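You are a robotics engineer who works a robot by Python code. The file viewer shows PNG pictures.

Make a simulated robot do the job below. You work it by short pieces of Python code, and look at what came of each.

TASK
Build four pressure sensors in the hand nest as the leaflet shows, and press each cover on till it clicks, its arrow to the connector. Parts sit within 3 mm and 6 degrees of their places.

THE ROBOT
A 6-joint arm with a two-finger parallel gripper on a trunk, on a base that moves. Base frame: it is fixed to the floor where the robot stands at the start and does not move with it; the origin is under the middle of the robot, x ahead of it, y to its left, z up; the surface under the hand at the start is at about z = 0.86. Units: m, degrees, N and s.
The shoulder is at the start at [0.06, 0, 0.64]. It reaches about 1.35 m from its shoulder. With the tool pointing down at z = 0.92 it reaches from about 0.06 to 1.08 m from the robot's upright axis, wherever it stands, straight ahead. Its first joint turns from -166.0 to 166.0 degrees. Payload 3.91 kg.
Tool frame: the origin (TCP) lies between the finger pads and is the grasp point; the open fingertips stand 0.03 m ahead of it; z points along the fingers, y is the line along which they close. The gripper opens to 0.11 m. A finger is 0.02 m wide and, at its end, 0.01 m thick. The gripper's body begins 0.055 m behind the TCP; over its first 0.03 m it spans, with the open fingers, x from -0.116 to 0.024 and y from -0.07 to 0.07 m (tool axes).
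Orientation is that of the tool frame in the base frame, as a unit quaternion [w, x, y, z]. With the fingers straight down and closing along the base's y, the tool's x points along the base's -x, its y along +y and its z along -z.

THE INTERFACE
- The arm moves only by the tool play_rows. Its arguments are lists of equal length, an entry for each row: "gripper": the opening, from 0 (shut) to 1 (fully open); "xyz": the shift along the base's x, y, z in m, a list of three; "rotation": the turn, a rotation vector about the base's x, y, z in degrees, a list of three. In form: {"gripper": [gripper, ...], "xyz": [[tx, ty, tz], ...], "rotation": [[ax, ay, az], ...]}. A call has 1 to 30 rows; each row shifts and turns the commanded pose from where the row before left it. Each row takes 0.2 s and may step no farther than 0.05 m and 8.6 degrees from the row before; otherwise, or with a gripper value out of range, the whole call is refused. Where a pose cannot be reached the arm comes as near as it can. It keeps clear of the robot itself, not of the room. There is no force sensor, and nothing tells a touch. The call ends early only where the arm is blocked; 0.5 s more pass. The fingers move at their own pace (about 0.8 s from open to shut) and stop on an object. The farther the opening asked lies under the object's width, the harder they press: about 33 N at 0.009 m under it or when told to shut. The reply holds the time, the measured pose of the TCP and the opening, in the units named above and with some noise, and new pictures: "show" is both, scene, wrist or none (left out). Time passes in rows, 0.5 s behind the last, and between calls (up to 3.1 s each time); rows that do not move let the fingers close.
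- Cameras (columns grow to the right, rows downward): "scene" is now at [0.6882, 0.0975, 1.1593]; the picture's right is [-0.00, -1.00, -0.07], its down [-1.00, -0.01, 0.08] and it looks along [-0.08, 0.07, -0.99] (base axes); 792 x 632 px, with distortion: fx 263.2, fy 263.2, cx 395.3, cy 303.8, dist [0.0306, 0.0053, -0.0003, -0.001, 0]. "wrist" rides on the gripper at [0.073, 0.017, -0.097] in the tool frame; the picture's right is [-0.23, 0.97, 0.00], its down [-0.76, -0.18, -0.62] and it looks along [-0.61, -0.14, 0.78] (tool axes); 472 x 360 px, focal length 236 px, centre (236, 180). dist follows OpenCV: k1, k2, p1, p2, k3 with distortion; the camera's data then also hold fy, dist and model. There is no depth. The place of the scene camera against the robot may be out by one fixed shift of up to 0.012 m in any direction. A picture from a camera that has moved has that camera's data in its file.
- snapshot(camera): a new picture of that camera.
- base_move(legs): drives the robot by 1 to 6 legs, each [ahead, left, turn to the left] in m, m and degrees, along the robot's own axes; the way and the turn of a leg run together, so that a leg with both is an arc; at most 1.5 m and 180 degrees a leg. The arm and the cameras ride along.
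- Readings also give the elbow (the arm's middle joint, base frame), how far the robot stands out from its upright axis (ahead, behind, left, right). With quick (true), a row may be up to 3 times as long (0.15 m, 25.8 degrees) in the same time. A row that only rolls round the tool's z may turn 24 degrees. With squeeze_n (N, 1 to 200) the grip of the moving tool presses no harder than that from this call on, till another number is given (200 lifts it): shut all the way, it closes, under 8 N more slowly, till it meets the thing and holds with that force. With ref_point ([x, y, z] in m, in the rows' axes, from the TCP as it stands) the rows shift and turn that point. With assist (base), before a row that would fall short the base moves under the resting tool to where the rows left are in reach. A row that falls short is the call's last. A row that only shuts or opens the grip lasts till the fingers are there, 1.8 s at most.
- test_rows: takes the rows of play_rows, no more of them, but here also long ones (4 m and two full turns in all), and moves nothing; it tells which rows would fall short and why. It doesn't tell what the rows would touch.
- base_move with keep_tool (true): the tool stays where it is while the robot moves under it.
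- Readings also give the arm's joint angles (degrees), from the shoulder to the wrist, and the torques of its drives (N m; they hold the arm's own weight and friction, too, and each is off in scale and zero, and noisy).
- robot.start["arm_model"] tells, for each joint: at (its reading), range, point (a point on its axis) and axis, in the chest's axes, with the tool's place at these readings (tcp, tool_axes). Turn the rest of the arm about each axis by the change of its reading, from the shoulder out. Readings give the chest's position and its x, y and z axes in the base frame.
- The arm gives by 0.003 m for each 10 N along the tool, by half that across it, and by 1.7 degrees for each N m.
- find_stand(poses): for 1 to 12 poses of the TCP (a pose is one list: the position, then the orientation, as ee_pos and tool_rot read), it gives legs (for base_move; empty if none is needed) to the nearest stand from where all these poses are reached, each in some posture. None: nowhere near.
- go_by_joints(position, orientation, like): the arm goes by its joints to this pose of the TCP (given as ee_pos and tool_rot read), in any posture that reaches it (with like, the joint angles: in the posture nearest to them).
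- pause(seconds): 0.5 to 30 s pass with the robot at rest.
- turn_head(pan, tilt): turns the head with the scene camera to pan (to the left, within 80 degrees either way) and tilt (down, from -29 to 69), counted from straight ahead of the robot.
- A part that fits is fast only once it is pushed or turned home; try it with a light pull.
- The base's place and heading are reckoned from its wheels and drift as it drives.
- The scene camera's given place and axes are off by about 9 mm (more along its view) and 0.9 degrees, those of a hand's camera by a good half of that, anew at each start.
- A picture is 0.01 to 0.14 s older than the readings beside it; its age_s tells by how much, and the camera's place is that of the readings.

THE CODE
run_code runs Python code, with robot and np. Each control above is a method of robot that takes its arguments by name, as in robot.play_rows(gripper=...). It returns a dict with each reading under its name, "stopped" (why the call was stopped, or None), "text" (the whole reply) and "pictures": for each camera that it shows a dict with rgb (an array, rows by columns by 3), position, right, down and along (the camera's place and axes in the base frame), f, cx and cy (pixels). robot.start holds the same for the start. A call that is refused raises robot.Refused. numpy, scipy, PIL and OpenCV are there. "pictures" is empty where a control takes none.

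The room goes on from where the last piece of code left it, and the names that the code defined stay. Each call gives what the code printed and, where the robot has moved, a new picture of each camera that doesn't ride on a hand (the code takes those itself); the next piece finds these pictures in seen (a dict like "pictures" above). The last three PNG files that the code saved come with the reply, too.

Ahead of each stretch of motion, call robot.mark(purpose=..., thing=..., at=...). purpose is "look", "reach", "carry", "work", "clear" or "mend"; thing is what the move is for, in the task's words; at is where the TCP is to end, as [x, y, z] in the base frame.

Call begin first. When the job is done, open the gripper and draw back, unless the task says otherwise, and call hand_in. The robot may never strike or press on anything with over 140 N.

Request:
begin()

```text
The code runs in /workdir/runs/start0.
time_s: 0.0
ee_pos: [0.5867, 0.0886, 1.1452]
tool_rot: [-0.002, 0.0, 1.0, 0.0]
width: 0.11
joint angles: [-9.7, -4.9, 0.0, 87.4, 0.0, 97.5, 9.7]
joint torques: [-0.47, -18.18, -0.65, -16.76, 0.17, -0.17, -0.06]
elbow: [0.0565, 0.0002, 1.2362]
robot x, y, heading: [-0.0009, -0.0026, 0.1]
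stands out: [0.71, 0.305, 0.305, 0.305]
chest position: [0.0608, 0.0004, 0.6393]
chest axes: [[1.0, 0.0, -0.0025], [0.0, 1.0, -0.0003], [0.0025, 0.0003, 1.0]]
head pan, tilt: [3.9, 4.4]
at 0 s; pictures: scene
```

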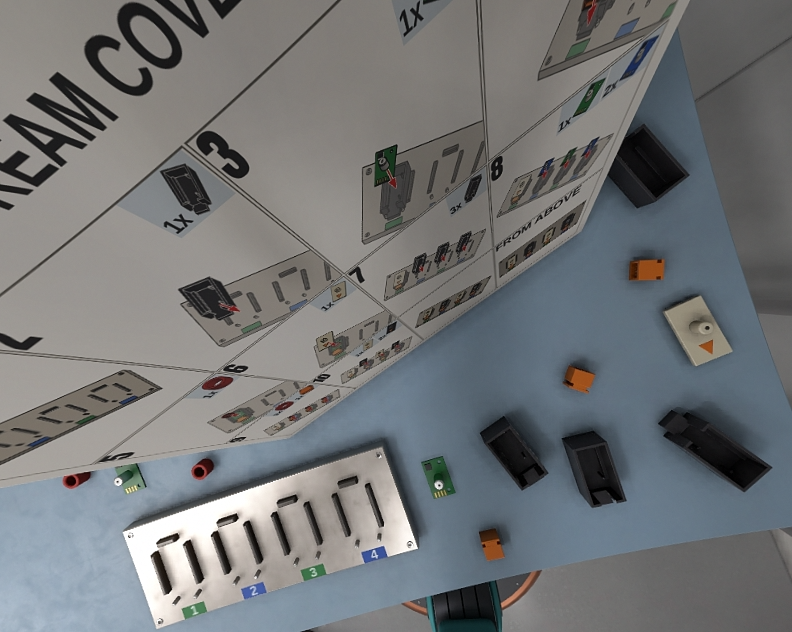

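```python
import json, os
print(robot.start.keys())
for k,v in robot.start.items():
    if k!='pictures': print(k, v)
for k,v in robot.start['pictures'].items():
    print(k, {a:b for a,b in v.items() if a!='rgb'})
print([m for m in dir(robot) if not m.startswith('_')])
print(os.listdir('.'))
```

```text
dict_keys(['stopped', 'text', 'time_s', 'ee_pos', 'tool_rot', 'width', 'joint angles', 'joint torques', 'elbow', 'robot x, y, heading', 'stands out', 'chest position', 'chest axes', 'head pan, tilt', 'pictures', 'arm_model'])
stopped None
text time_s: 0.0
ee_pos: [0.5867, 0.0886, 1.1452]
tool_rot: [-0.002, 0.0, 1.0, 0.0]
width: 0.11
joint angles: [-9.7, -4.9, 0.0, 87.4, 0.0, 97.5, 9.7]
joint torques: [-0.47, -18.18, -0.65, -16.76, 0.17, -0.17, -0.06]
elbow: [0.0565, 0.0002, 1.2362]
robot x, y, heading: [-0.0009, -0.0026, 0.1]
stands out: [0.71, 0.305, 0.305, 0.305]
chest position: [0.0608, 0.0004, 0.6393]
chest axes: [[1.0, 0.0, -0.0025], [0.0, 1.0, -0.0003], [0.0025, 0.0003, 1.0]]
head pan, tilt: [3.9, 4.4]
time_s 0.0
ee_pos [0.5867, 0.0886, 1.1452]
tool_rot [-0.002, 0.0, 1.0, 0.0]
width 0.11
joint angles [-9.7, -4.9, 0.0, 87.4, 0.0, 97.5, 9.7]
joint torques [-0.47, -18.18, -0.65, -16.76, 0.17, -0.17, -0.06]
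elbow [0.0565, 0.0002, 1.2362]
robot x, y, heading [-0.0009, -0.0026, 0.1]
stands out [0.71, 0.305, 0.305, 0.305]
chest position [0.0608, 0.0004, 0.6393]
chest axes [[1.0, 0.0, -0.0025], [0.0, 1.0, -0.0003], [0.0025, 0.0003, 1.0]]
head pan, tilt [3.9, 4.4]
arm_model {'at': [-9.69, -4.94, 0.0, 87.36, -0.02, 97.49, 9.69], 'range': [[-164.0, 164.0], [-84.0, 118.0], [0.0, 0.0], [2.0, 147.0], [-164.0, 164.0], [-115.0, 115.0], [-172.0, 172.0]], 'point': [[-0.0012, -0.0001, -0.1493], [-0.0016, -0.0002, 0.0007], [-0.0172, -0.0028, 0.1778], [-0.008, -0.0012, 0.5952], [0.1569, 0.027, 0.6646], [0.5203, 0.089, 0.7146], [0.5206, 0.089, 0.6446]], 'axis': [[0.0025, 0.0003, -1.0], [-0.1682, 0.9857, -0.0002], [0.0, 0.0, 0.0], [-0.1682, 0.9857, -0.0002], [0.9768, 0.1667, 0.1344], [-0.1682, 0.9858, -0.0005], [0.0042, 0.0002, -1.0]], 'slides': [False, False, False, False, False, False, False], 'tcp': [0.5212, 0.0891, 0.5096], 'tool_axes': [[-1.0, 0.0001, -0.0042], [0.0001, 1.0, 0.0002], [0.0042, 0.0002, -1.0]]}
scene {'position': array([0.6882, 0.0975, 1.1593]), 'right': array([-1.000e-04, -9.977e-01, -6.720e-02]), 'down': array([-0.997 , -0.0051,  0.0775]), 'along': array([-0.0777,  0.067 , -0.9947]), 'f': 263.2, 'cx': 395.3, 'cy': 303.8, 'fy': 263.2, 'dist': array([ 0.0306,  0.0053, -0.0003, -0.001 ,  0.    ]), 'model': 'radial', 'age_s': 0.04}
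wrist {'position': array([0.5152, 0.1072, 1.2421]), 'right': array([2.259e-01, 9.741e-01, 2.000e-04]), 'down': array([ 0.763 , -0.177 ,  0.6217]), 'along': array([ 0.6058, -0.1403, -0.7832]), 'f': 235.6, 'cx': 236.0, 'cy': 180.0, 'age_s': 0.042}
['Refused', 'start']
['now.json', '.link', '.new', '.mark', '.shown', 'printed.txt', 'pics']
at 0 s; pictures: none, as the robot has not moved
```

```python
from PIL import Image
import cv2
def save(p,name,scale=2,crop=None):
    im=p['rgb'] if isinstance(p,dict) else p
    if crop is not None:
        x0,y0,x1,y1=crop; im=im[y0:y1,x0:x1]
    im=cv2.resize(np.ascontiguousarray(im),None,fx=scale,fy=scale,interpolation=cv2.INTER_CUBIC)
    Image.fromarray(im).save(name)
S0=robot.start['pictures']['scene']; W0=robot.start['pictures']['wrist']
save(S0,'s0.png',2); save(W0,'w0.png',3)
print(os.listdir('pics'))
```

```text
['001_scene.png', '000_scene.png', '000_wrist.json', '000_scene.json', '000_wrist.png', '001_scene.json']
at 0 s; pictures: s0.png, w0.png
```

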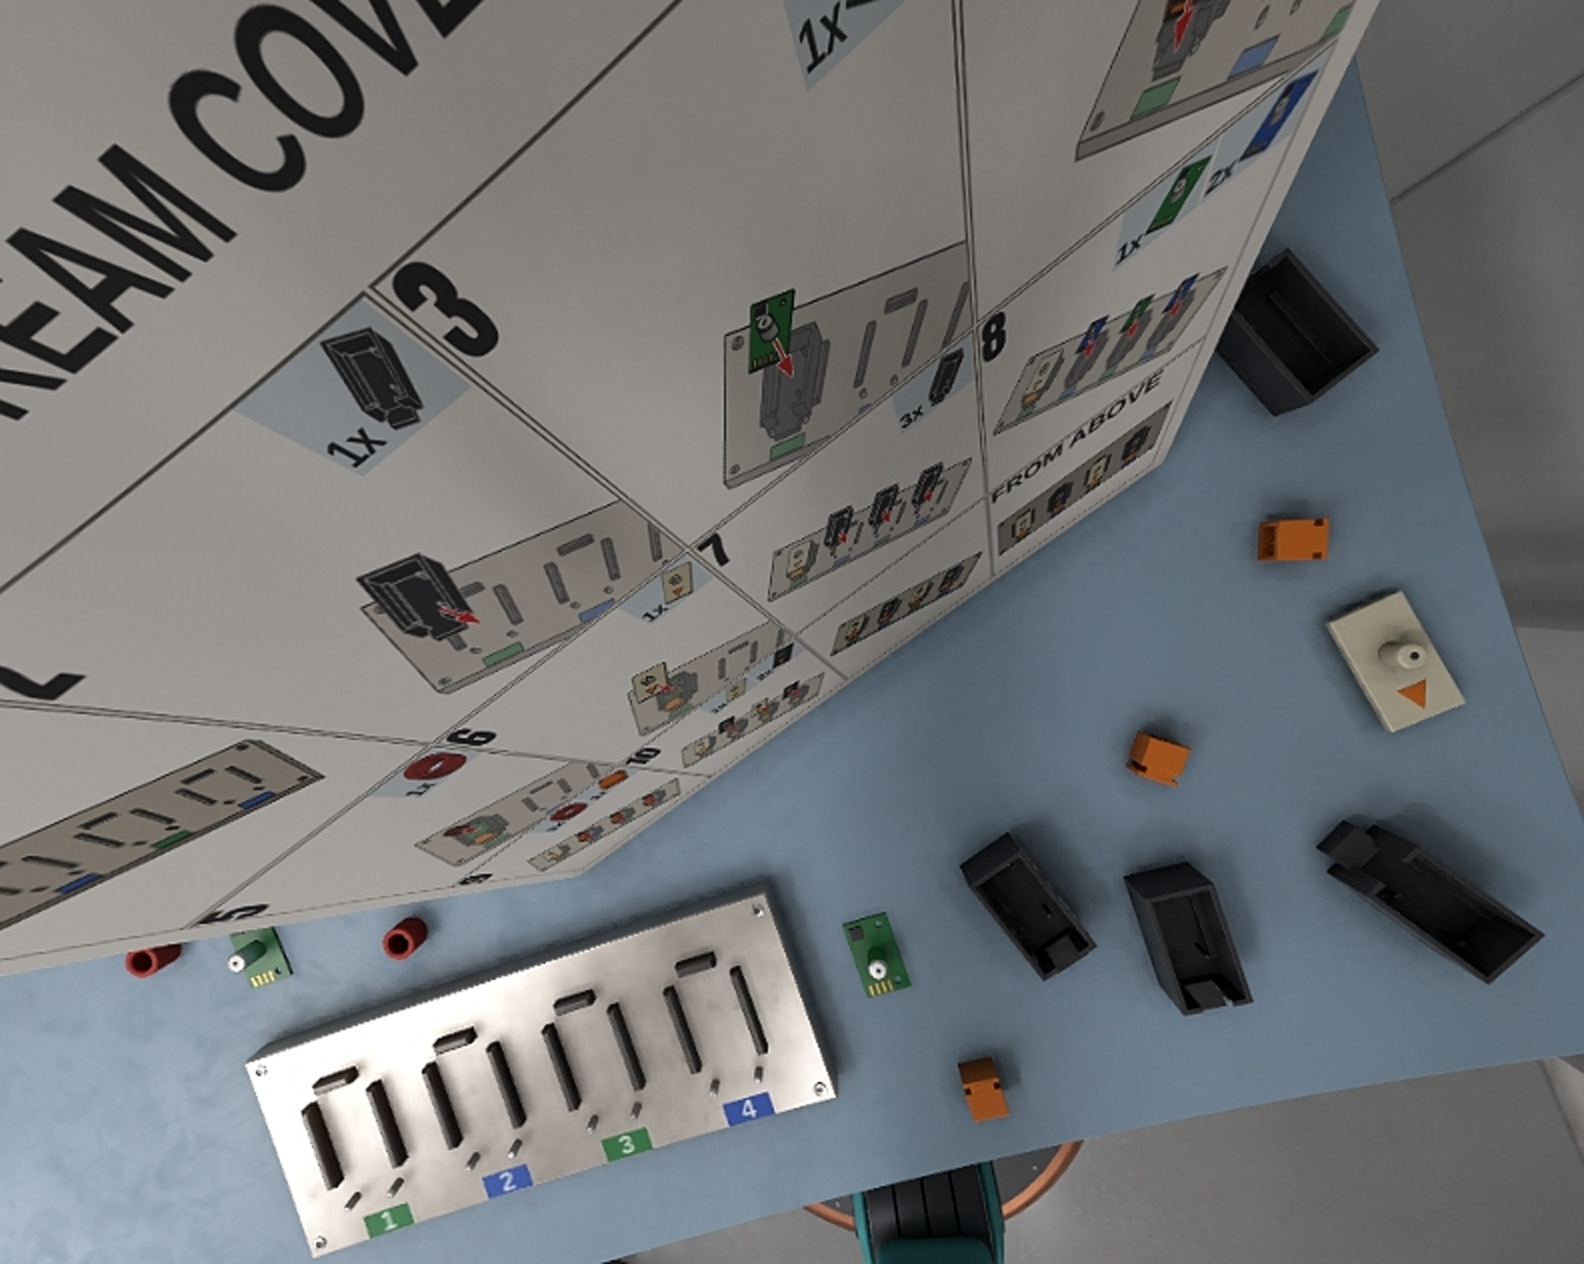

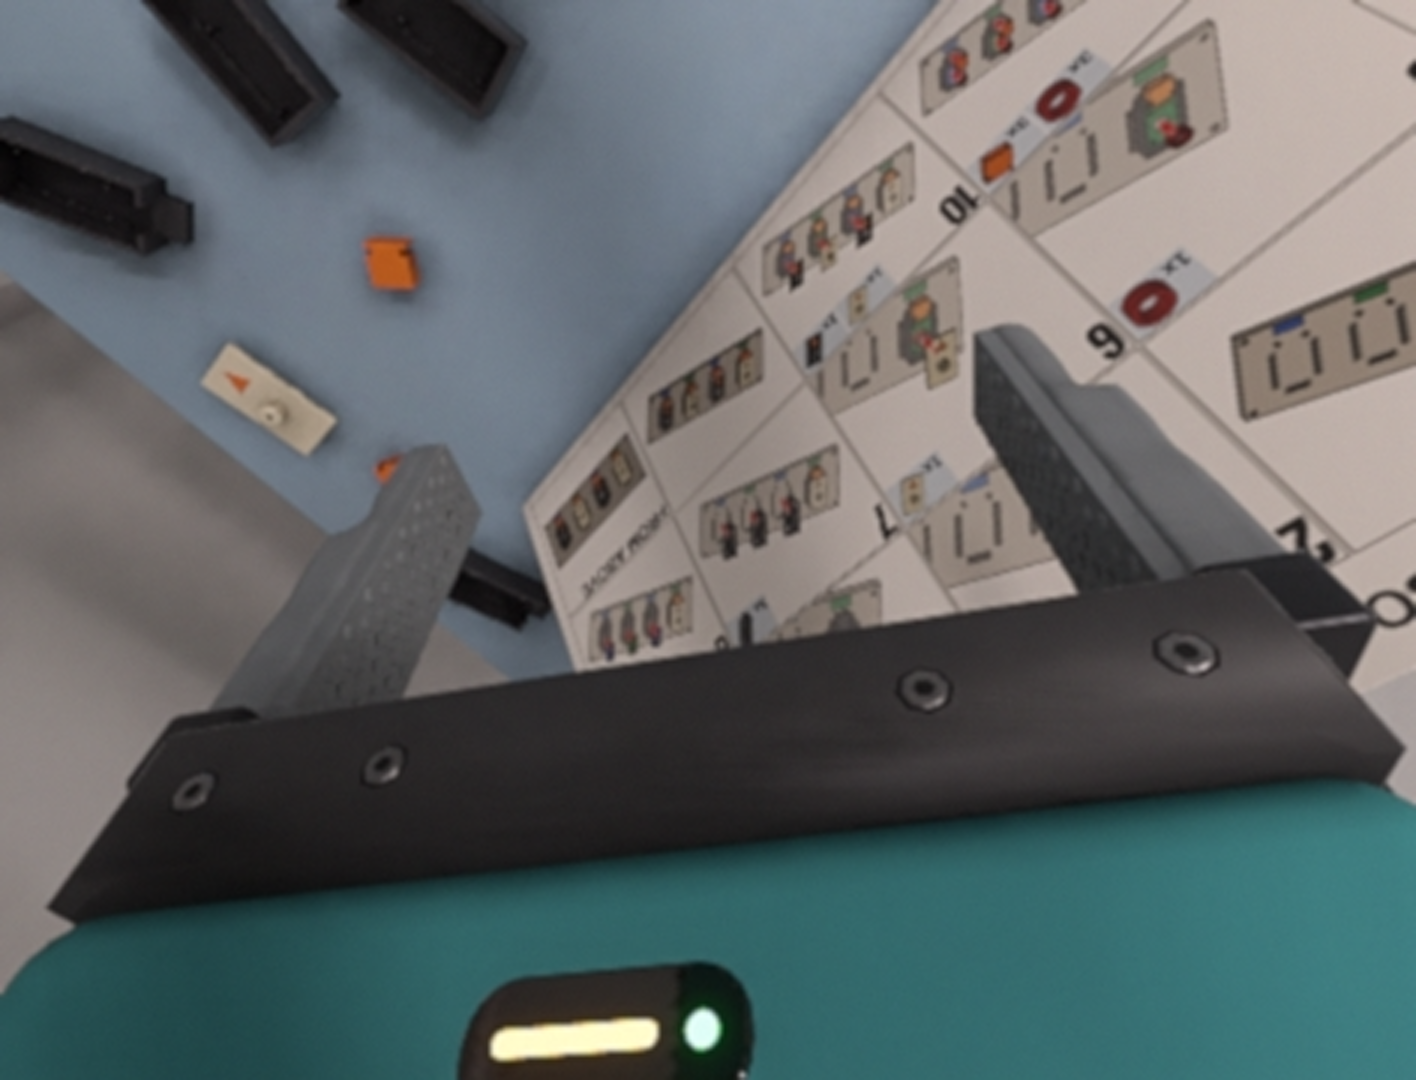

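```python
from scipy.spatial.transform import Rotation as Rot
def Rcam(p): return np.stack([p['right'],p['down'],p['along']],1).astype(float)
def Kcam(p): return np.array([[p['f'],0,p['cx']],[0,p.get('fy',p['f']),p['cy']],[0,0,1.]])
def Dcam(p): return np.array(p.get('dist',np.zeros(5)),float)
def ray(p,uv):
    uv=np.array(uv,float).reshape(-1,1,2)
    n=cv2.undistortPointsIter(uv,Kcam(p),Dcam(p),None,None,(cv2.TERM_CRITERIA_COUNT|cv2.TERM_CRITERIA_EPS,100,1e-10)).reshape(-1,2)
    d=np.c_[n,np.ones(len(n))]@Rcam(p).T
    return d/np.linalg.norm(d,axis=1,keepdims=True)
def hit(p,uv,z):
    d=ray(p,uv); o=np.array(p['position'],float)
    t=(np.array(z)-o[2])/d[:,2]
    return o+d*t[:,None]
def proj(p,X):
    X=np.array(X,float).reshape(-1,3)
    c=(X-np.array(p['position']))@Rcam(p)
    z=np.where(c[:,2]>1e-6,c[:,2],np.nan)
    x=c[:,0]/z; y=c[:,1]/z
    k1,k2,p1,p2,k3=Dcam(p)
    r2=x*x+y*y; f=1+k1*r2+k2*r2*r2+k3*r2**3
    xd=x*f+2*p1*x*y+p2*(r2+2*x*x); yd=y*f+p1*(r2+2*y*y)+2*p2*x*y
    return np.c_[p['f']*xd+p['cx'],p.get('fy',p['f'])*yd+p['cy']]
def rect(p,O,U,V,w,h,res):
    # plane picture: origin O (top-left), U right, V down
    a=np.arange(int(w/res))*res; b=np.arange(int(h/res))*res
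    A,B=np.meshgrid(a,b)
    X=np.array(O)+A.reshape(-1,1)*np.array(U)+B.reshape(-1,1)*np.array(V)
    uv=np.nan_to_num(proj(p,X),nan=-10).astype(np.float32)
    return cv2.remap(np.ascontiguousarray(p['rgb']),uv[:,0].reshape(A.shape),uv[:,1].reshape(A.shape),cv2.INTER_CUBIC)
print(hit(S0,[[290,437],[582,232],[123,531],[383,444],[417,549],[156,627],[791,525],[678,30],[791,410]],0.86))
top=rect(S0,[1.1,0.6,0.86],[0,-1,0],[-1,0,0],1.1,0.9,0.0007)
Image.fromarray(top).save('top.png')
```

```text
[[ 0.50288973  0.24491073  0.86      ]
 [ 0.7415501  -0.07934914  0.86      ]
 [ 0.38187868  0.45374479  0.86      ]
 [ 0.49797242  0.13220898  0.86      ]
 [ 0.37237851  0.09157079  0.86      ]
 [ 0.26279886  0.41320755  0.86      ]
 [ 0.44406823 -0.28084622  0.86      ]
 [ 0.92107927 -0.14596267  0.86      ]
 [ 0.56109047 -0.27597108  0.86      ]]
at 0 s; pictures: top.png
```

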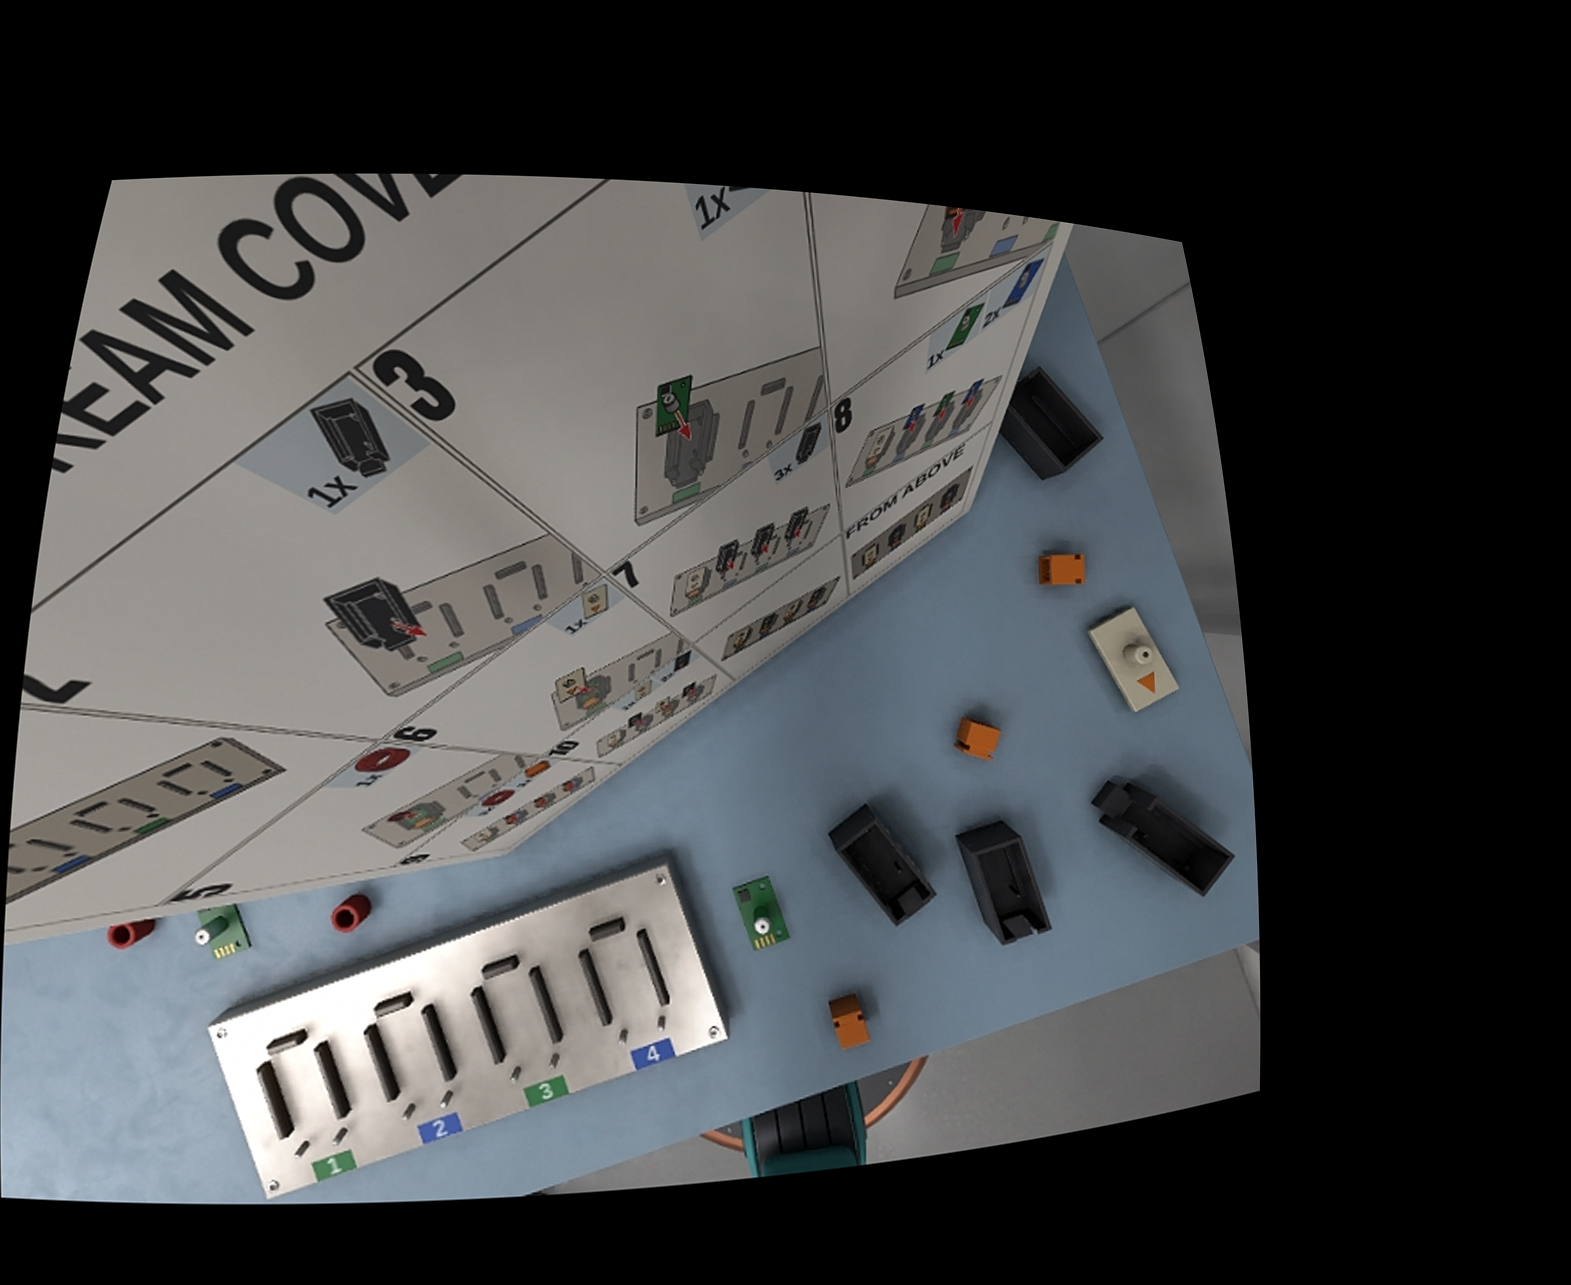

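```python
def tri(obs):
    A=np.zeros((3,3)); b=np.zeros(3); L=[]
    for p,uv in obs:
        d=ray(p,[uv])[0]; o=np.array(p['position'],float)
        M=np.eye(3)-np.outer(d,d); A+=M; b+=M@o; L.append((M,o))
    X=np.linalg.solve(A,b)
    return X,[np.linalg.norm(M@(X-o)) for M,o in L]
print(tri([(S0,(582,232)),(W0,(175.7,169.3))]))
print('port',tri([(S0,(707,328)),(W0,(270/3,414/3))]))
print('6 corner',tri([(S0,(215,372.5)),(W0,(1140/3,345/3))]))
print('7 corner',tri([(S0,(344,275)),(W0,(903/3,527/3))]))
print('10 corner',tri([(S0,(310,382.5)),(W0,(985/3,195/3))]))
def planeN(p,a,b):
    r=ray(p,[a,b]); n=np.cross(r[0],r[1]); return n/np.linalg.norm(n)
up=np.cross(planeN(S0,(0,487),(290,437)),planeN(S0,(690,0),(582,232))); up/=np.linalg.norm(up); up*=np.sign(up[2])
BL,BR=hit(S0,[[290,437],[582,232]],0.86)
U=(BR-BL); Wd=np.linalg.norm(U); U/=Wd
print(up,U,up@U,Wd)
Hh=0.42
im=rect(S0,BL+up*Hh-U*0.01,U,-up,Wd+0.02,Hh+0.01,0.0003)
Image.fromarray(im).save('leaf.png')
im=rect(W0,BL+up*Hh-U*0.01,U,-up,Wd+0.02,Hh+0.01,0.0003)
Image.fromarray(im).save('leafw.png')
```

```text
(array([ 0.73477513, -0.05677758,  0.89599212]), [np.float64(0.0011517387863325091), np.float64(0.0011517387863325317)])
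port (array([ 0.64587391, -0.17503007,  0.88730442]), [np.float64(0.00036130274436220325), np.float64(0.00036130274436212167)])
6 corner (array([0.63737006, 0.21866811, 1.01690411]), [np.float64(0.006778596701421027), np.float64(0.0067785967014210025)])
7 corner (array([0.69309567, 0.13836266, 1.02399273]), [np.float64(0.004980521088756221), np.float64(0.004980521088756211)])
10 corner (array([0.60276062, 0.19192744, 0.94199637]), [np.float64(0.005636402045699029), np.float64(0.005636402045698997)])
[0.40119496 0.31030747 0.86183054] [ 0.59276761 -0.80537355  0.        ] -0.012098053999872892 0.4026204583375889
at 0 s; pictures: leaf.png, leafw.png
```

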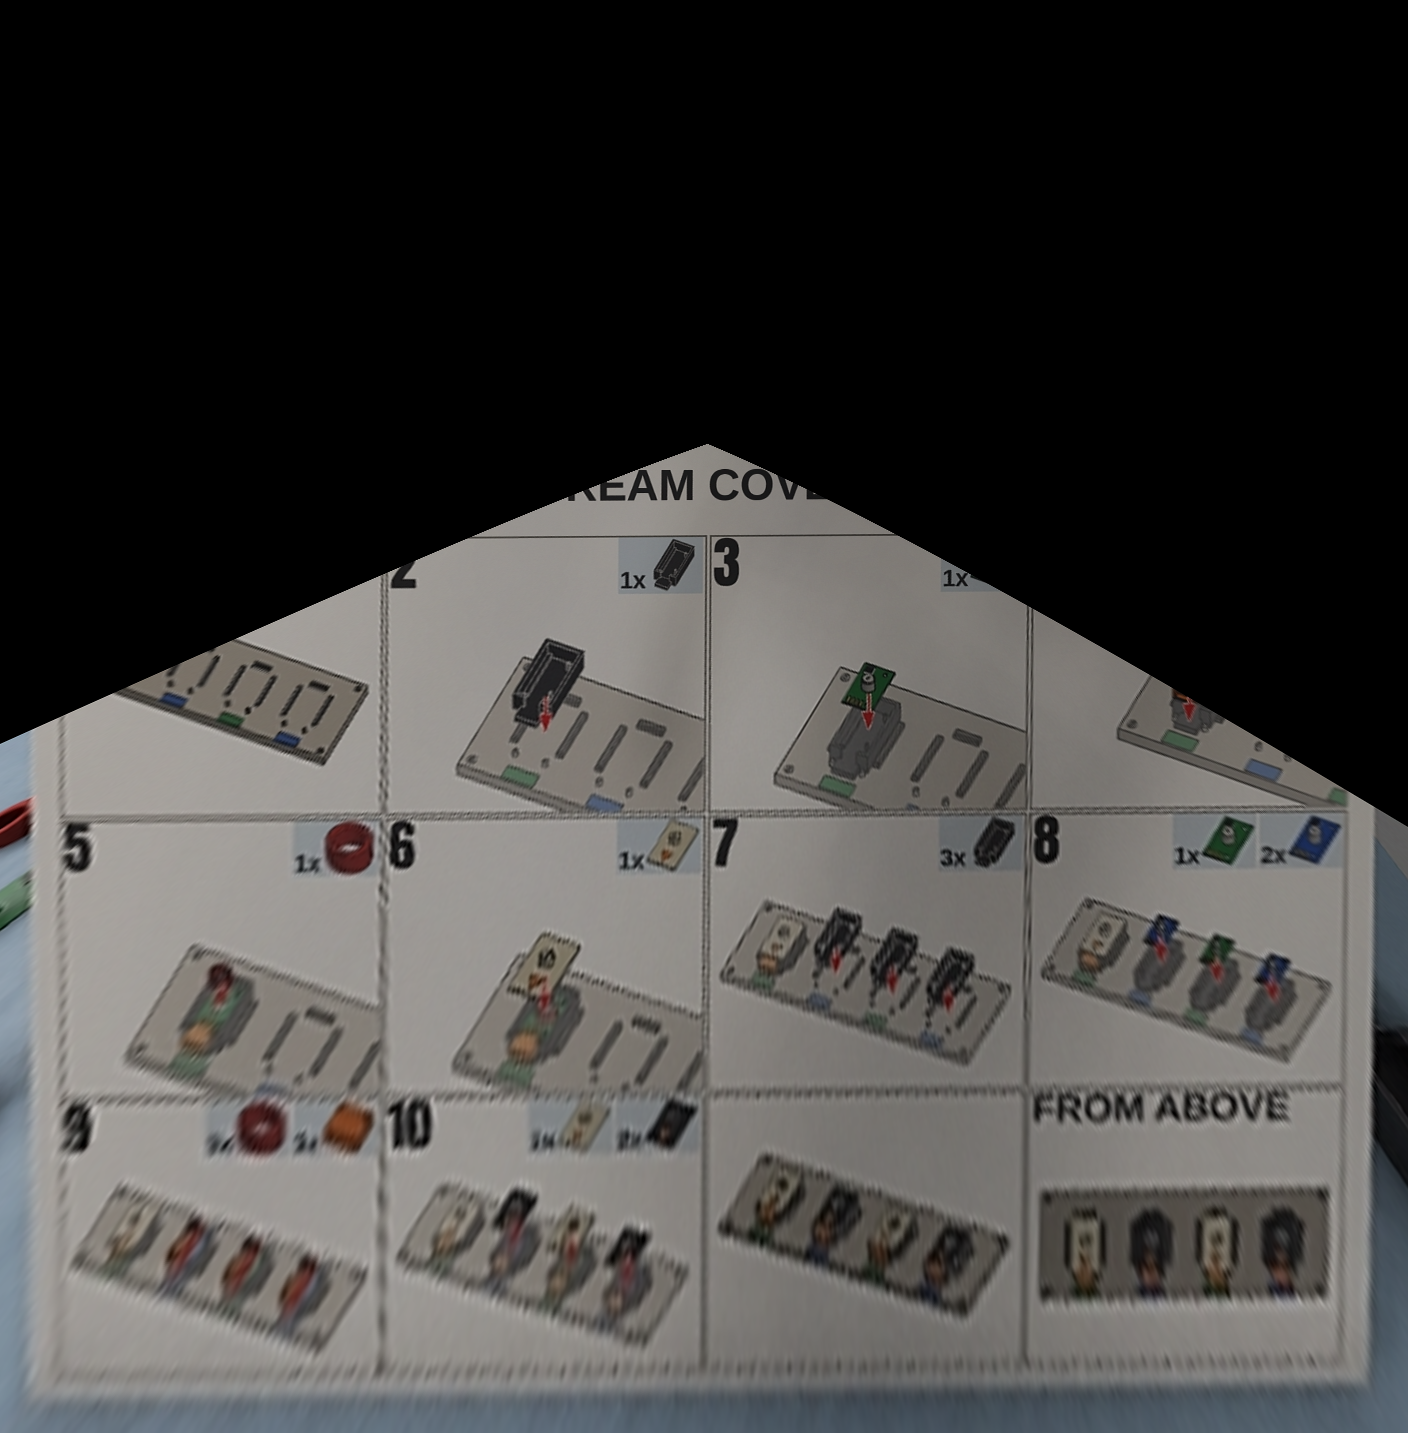

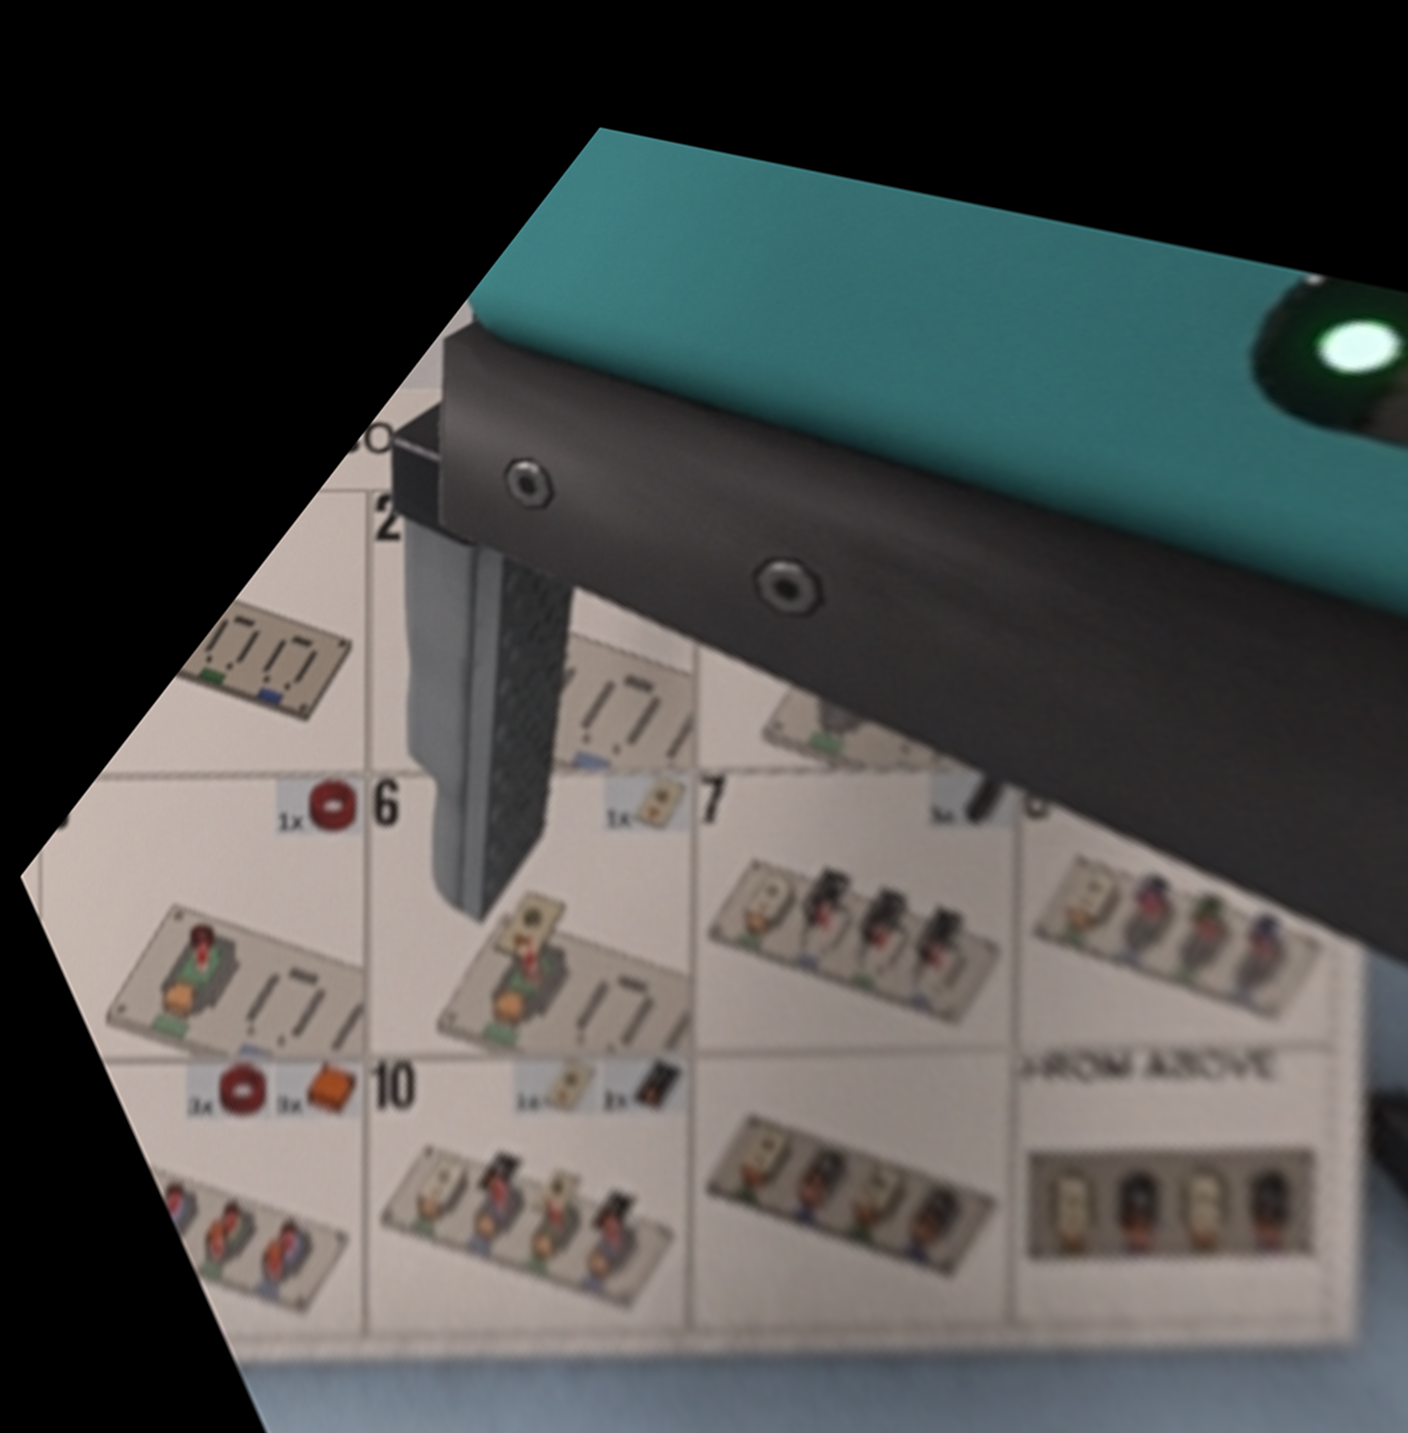

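```python
robot.mark(purpose="look",thing="leaflet",at=[0.5867,0.0886,1.1452])
r=robot.turn_head(pan=40,tilt=-29)
S1=r['pictures']['scene']; print(r['text']); print({a:b for a,b in S1.items() if a!='rgb'})
im=rect(S1,BL+up*Hh-U*0.01,U,-up,Wd+0.02,Hh+0.01,0.0003)
Image.fromarray(im).save('leaf.png')
```

```text
time_s: 1.4
ee_pos: [0.5869, 0.0889, 1.1451]
tool_rot: [-0.002, 0.0, 1.0, 0.0]
width: 0.11
joint angles: [-9.7, -4.9, 0.0, 87.3, 0.0, 97.5, 9.7]
joint torques: [-1.24, -18.41, -0.96, -16.93, 0.23, -0.25, -0.02]
elbow: [0.0565, 0.0002, 1.2362]
robot x, y, heading: [-0.0009, -0.0026, 0.1]
stands out: [0.75, 0.305, 0.305, 0.305]
chest position: [0.0608, 0.0004, 0.6393]
chest axes: [[1.0, 0.0, -0.0025], [0.0, 1.0, -0.0003], [0.0025, 0.0003, 1.0]]
head pan, tilt: [40.1, -28.6]
{'position': array([0.7493, 0.1471, 1.2071]), 'right': array([-0.0013, -0.7658, -0.6431]), 'down': array([-0.8783,  0.3084, -0.3655]), 'along': array([ 0.4782,  0.5643, -0.673 ]), 'f': 263.2, 'cx': 395.3, 'cy': 303.8, 'fy': 263.2, 'dist': array([ 0.0306,  0.0053, -0.0003, -0.001 ,  0.    ]), 'model': 'radial', 'age_s': 0.02}
at 1 s; pictures: scene, leaf.png
```

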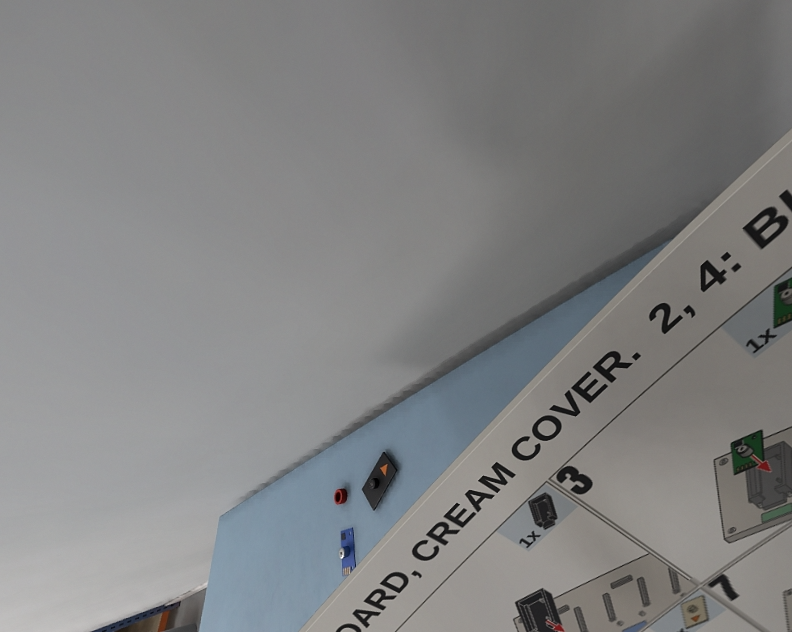

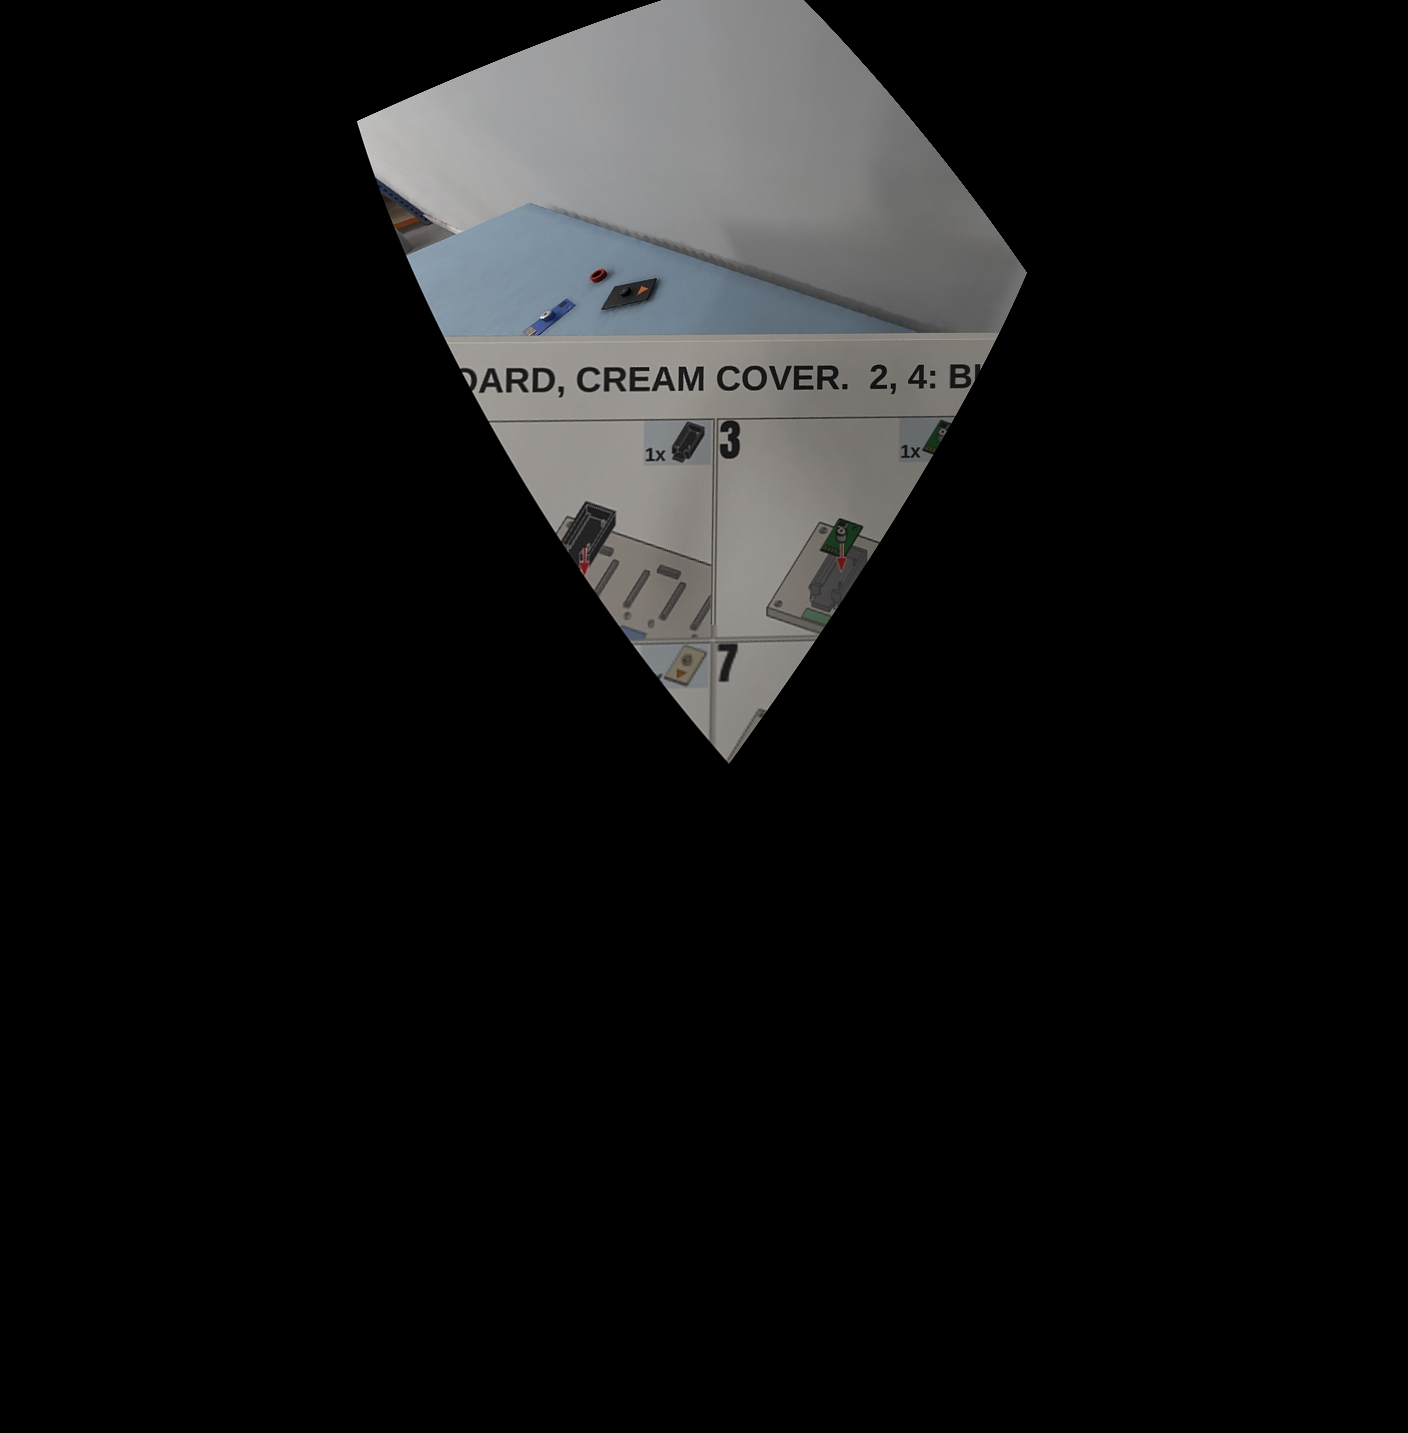

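```python
robot.mark(purpose="look",thing="parts on the left",at=[0.5867,0.0886,1.1452])
r=robot.turn_head(pan=55,tilt=5)
S2=r['pictures']['scene']; print({a:b for a,b in S2.items() if a!='rgb'})
save(S2,'s2.png',2)
robot.mark(purpose="look",thing="leaflet",at=[0.5867,0.0886,1.1452])
r=robot.turn_head(pan=-20,tilt=-29)
S3=r['pictures']['scene']; print({a:b for a,b in S3.items() if a!='rgb'})
save(S3,'s3.png',2)
```

```text
{'position': array([0.6872, 0.1855, 1.2082]), 'right': array([-0.0016, -0.5744, -0.8186]), 'down': array([-0.9961, -0.0712,  0.0519]), 'along': array([-0.0881,  0.8155, -0.572 ]), 'f': 263.2, 'cx': 395.3, 'cy': 303.8, 'fy': 263.2, 'dist': array([ 0.0306,  0.0053, -0.0003, -0.001 ,  0.    ]), 'model': 'radial', 'age_s': 0.038}
{'position': array([0.7492, 0.0596, 1.1917]), 'right': array([ 6.000e-04, -9.392e-01,  3.434e-01]), 'down': array([-0.8785, -0.1646, -0.4485]), 'along': array([ 0.4777, -0.3015, -0.8252]), 'f': 263.2, 'cx': 395.3, 'cy': 303.8, 'fy': 263.2, 'dist': array([ 0.0306,  0.0053, -0.0003, -0.001 ,  0.    ]), 'model': 'radial', 'age_s': 0.033}
at 5 s; pictures: scene, s2.png, s3.png
```

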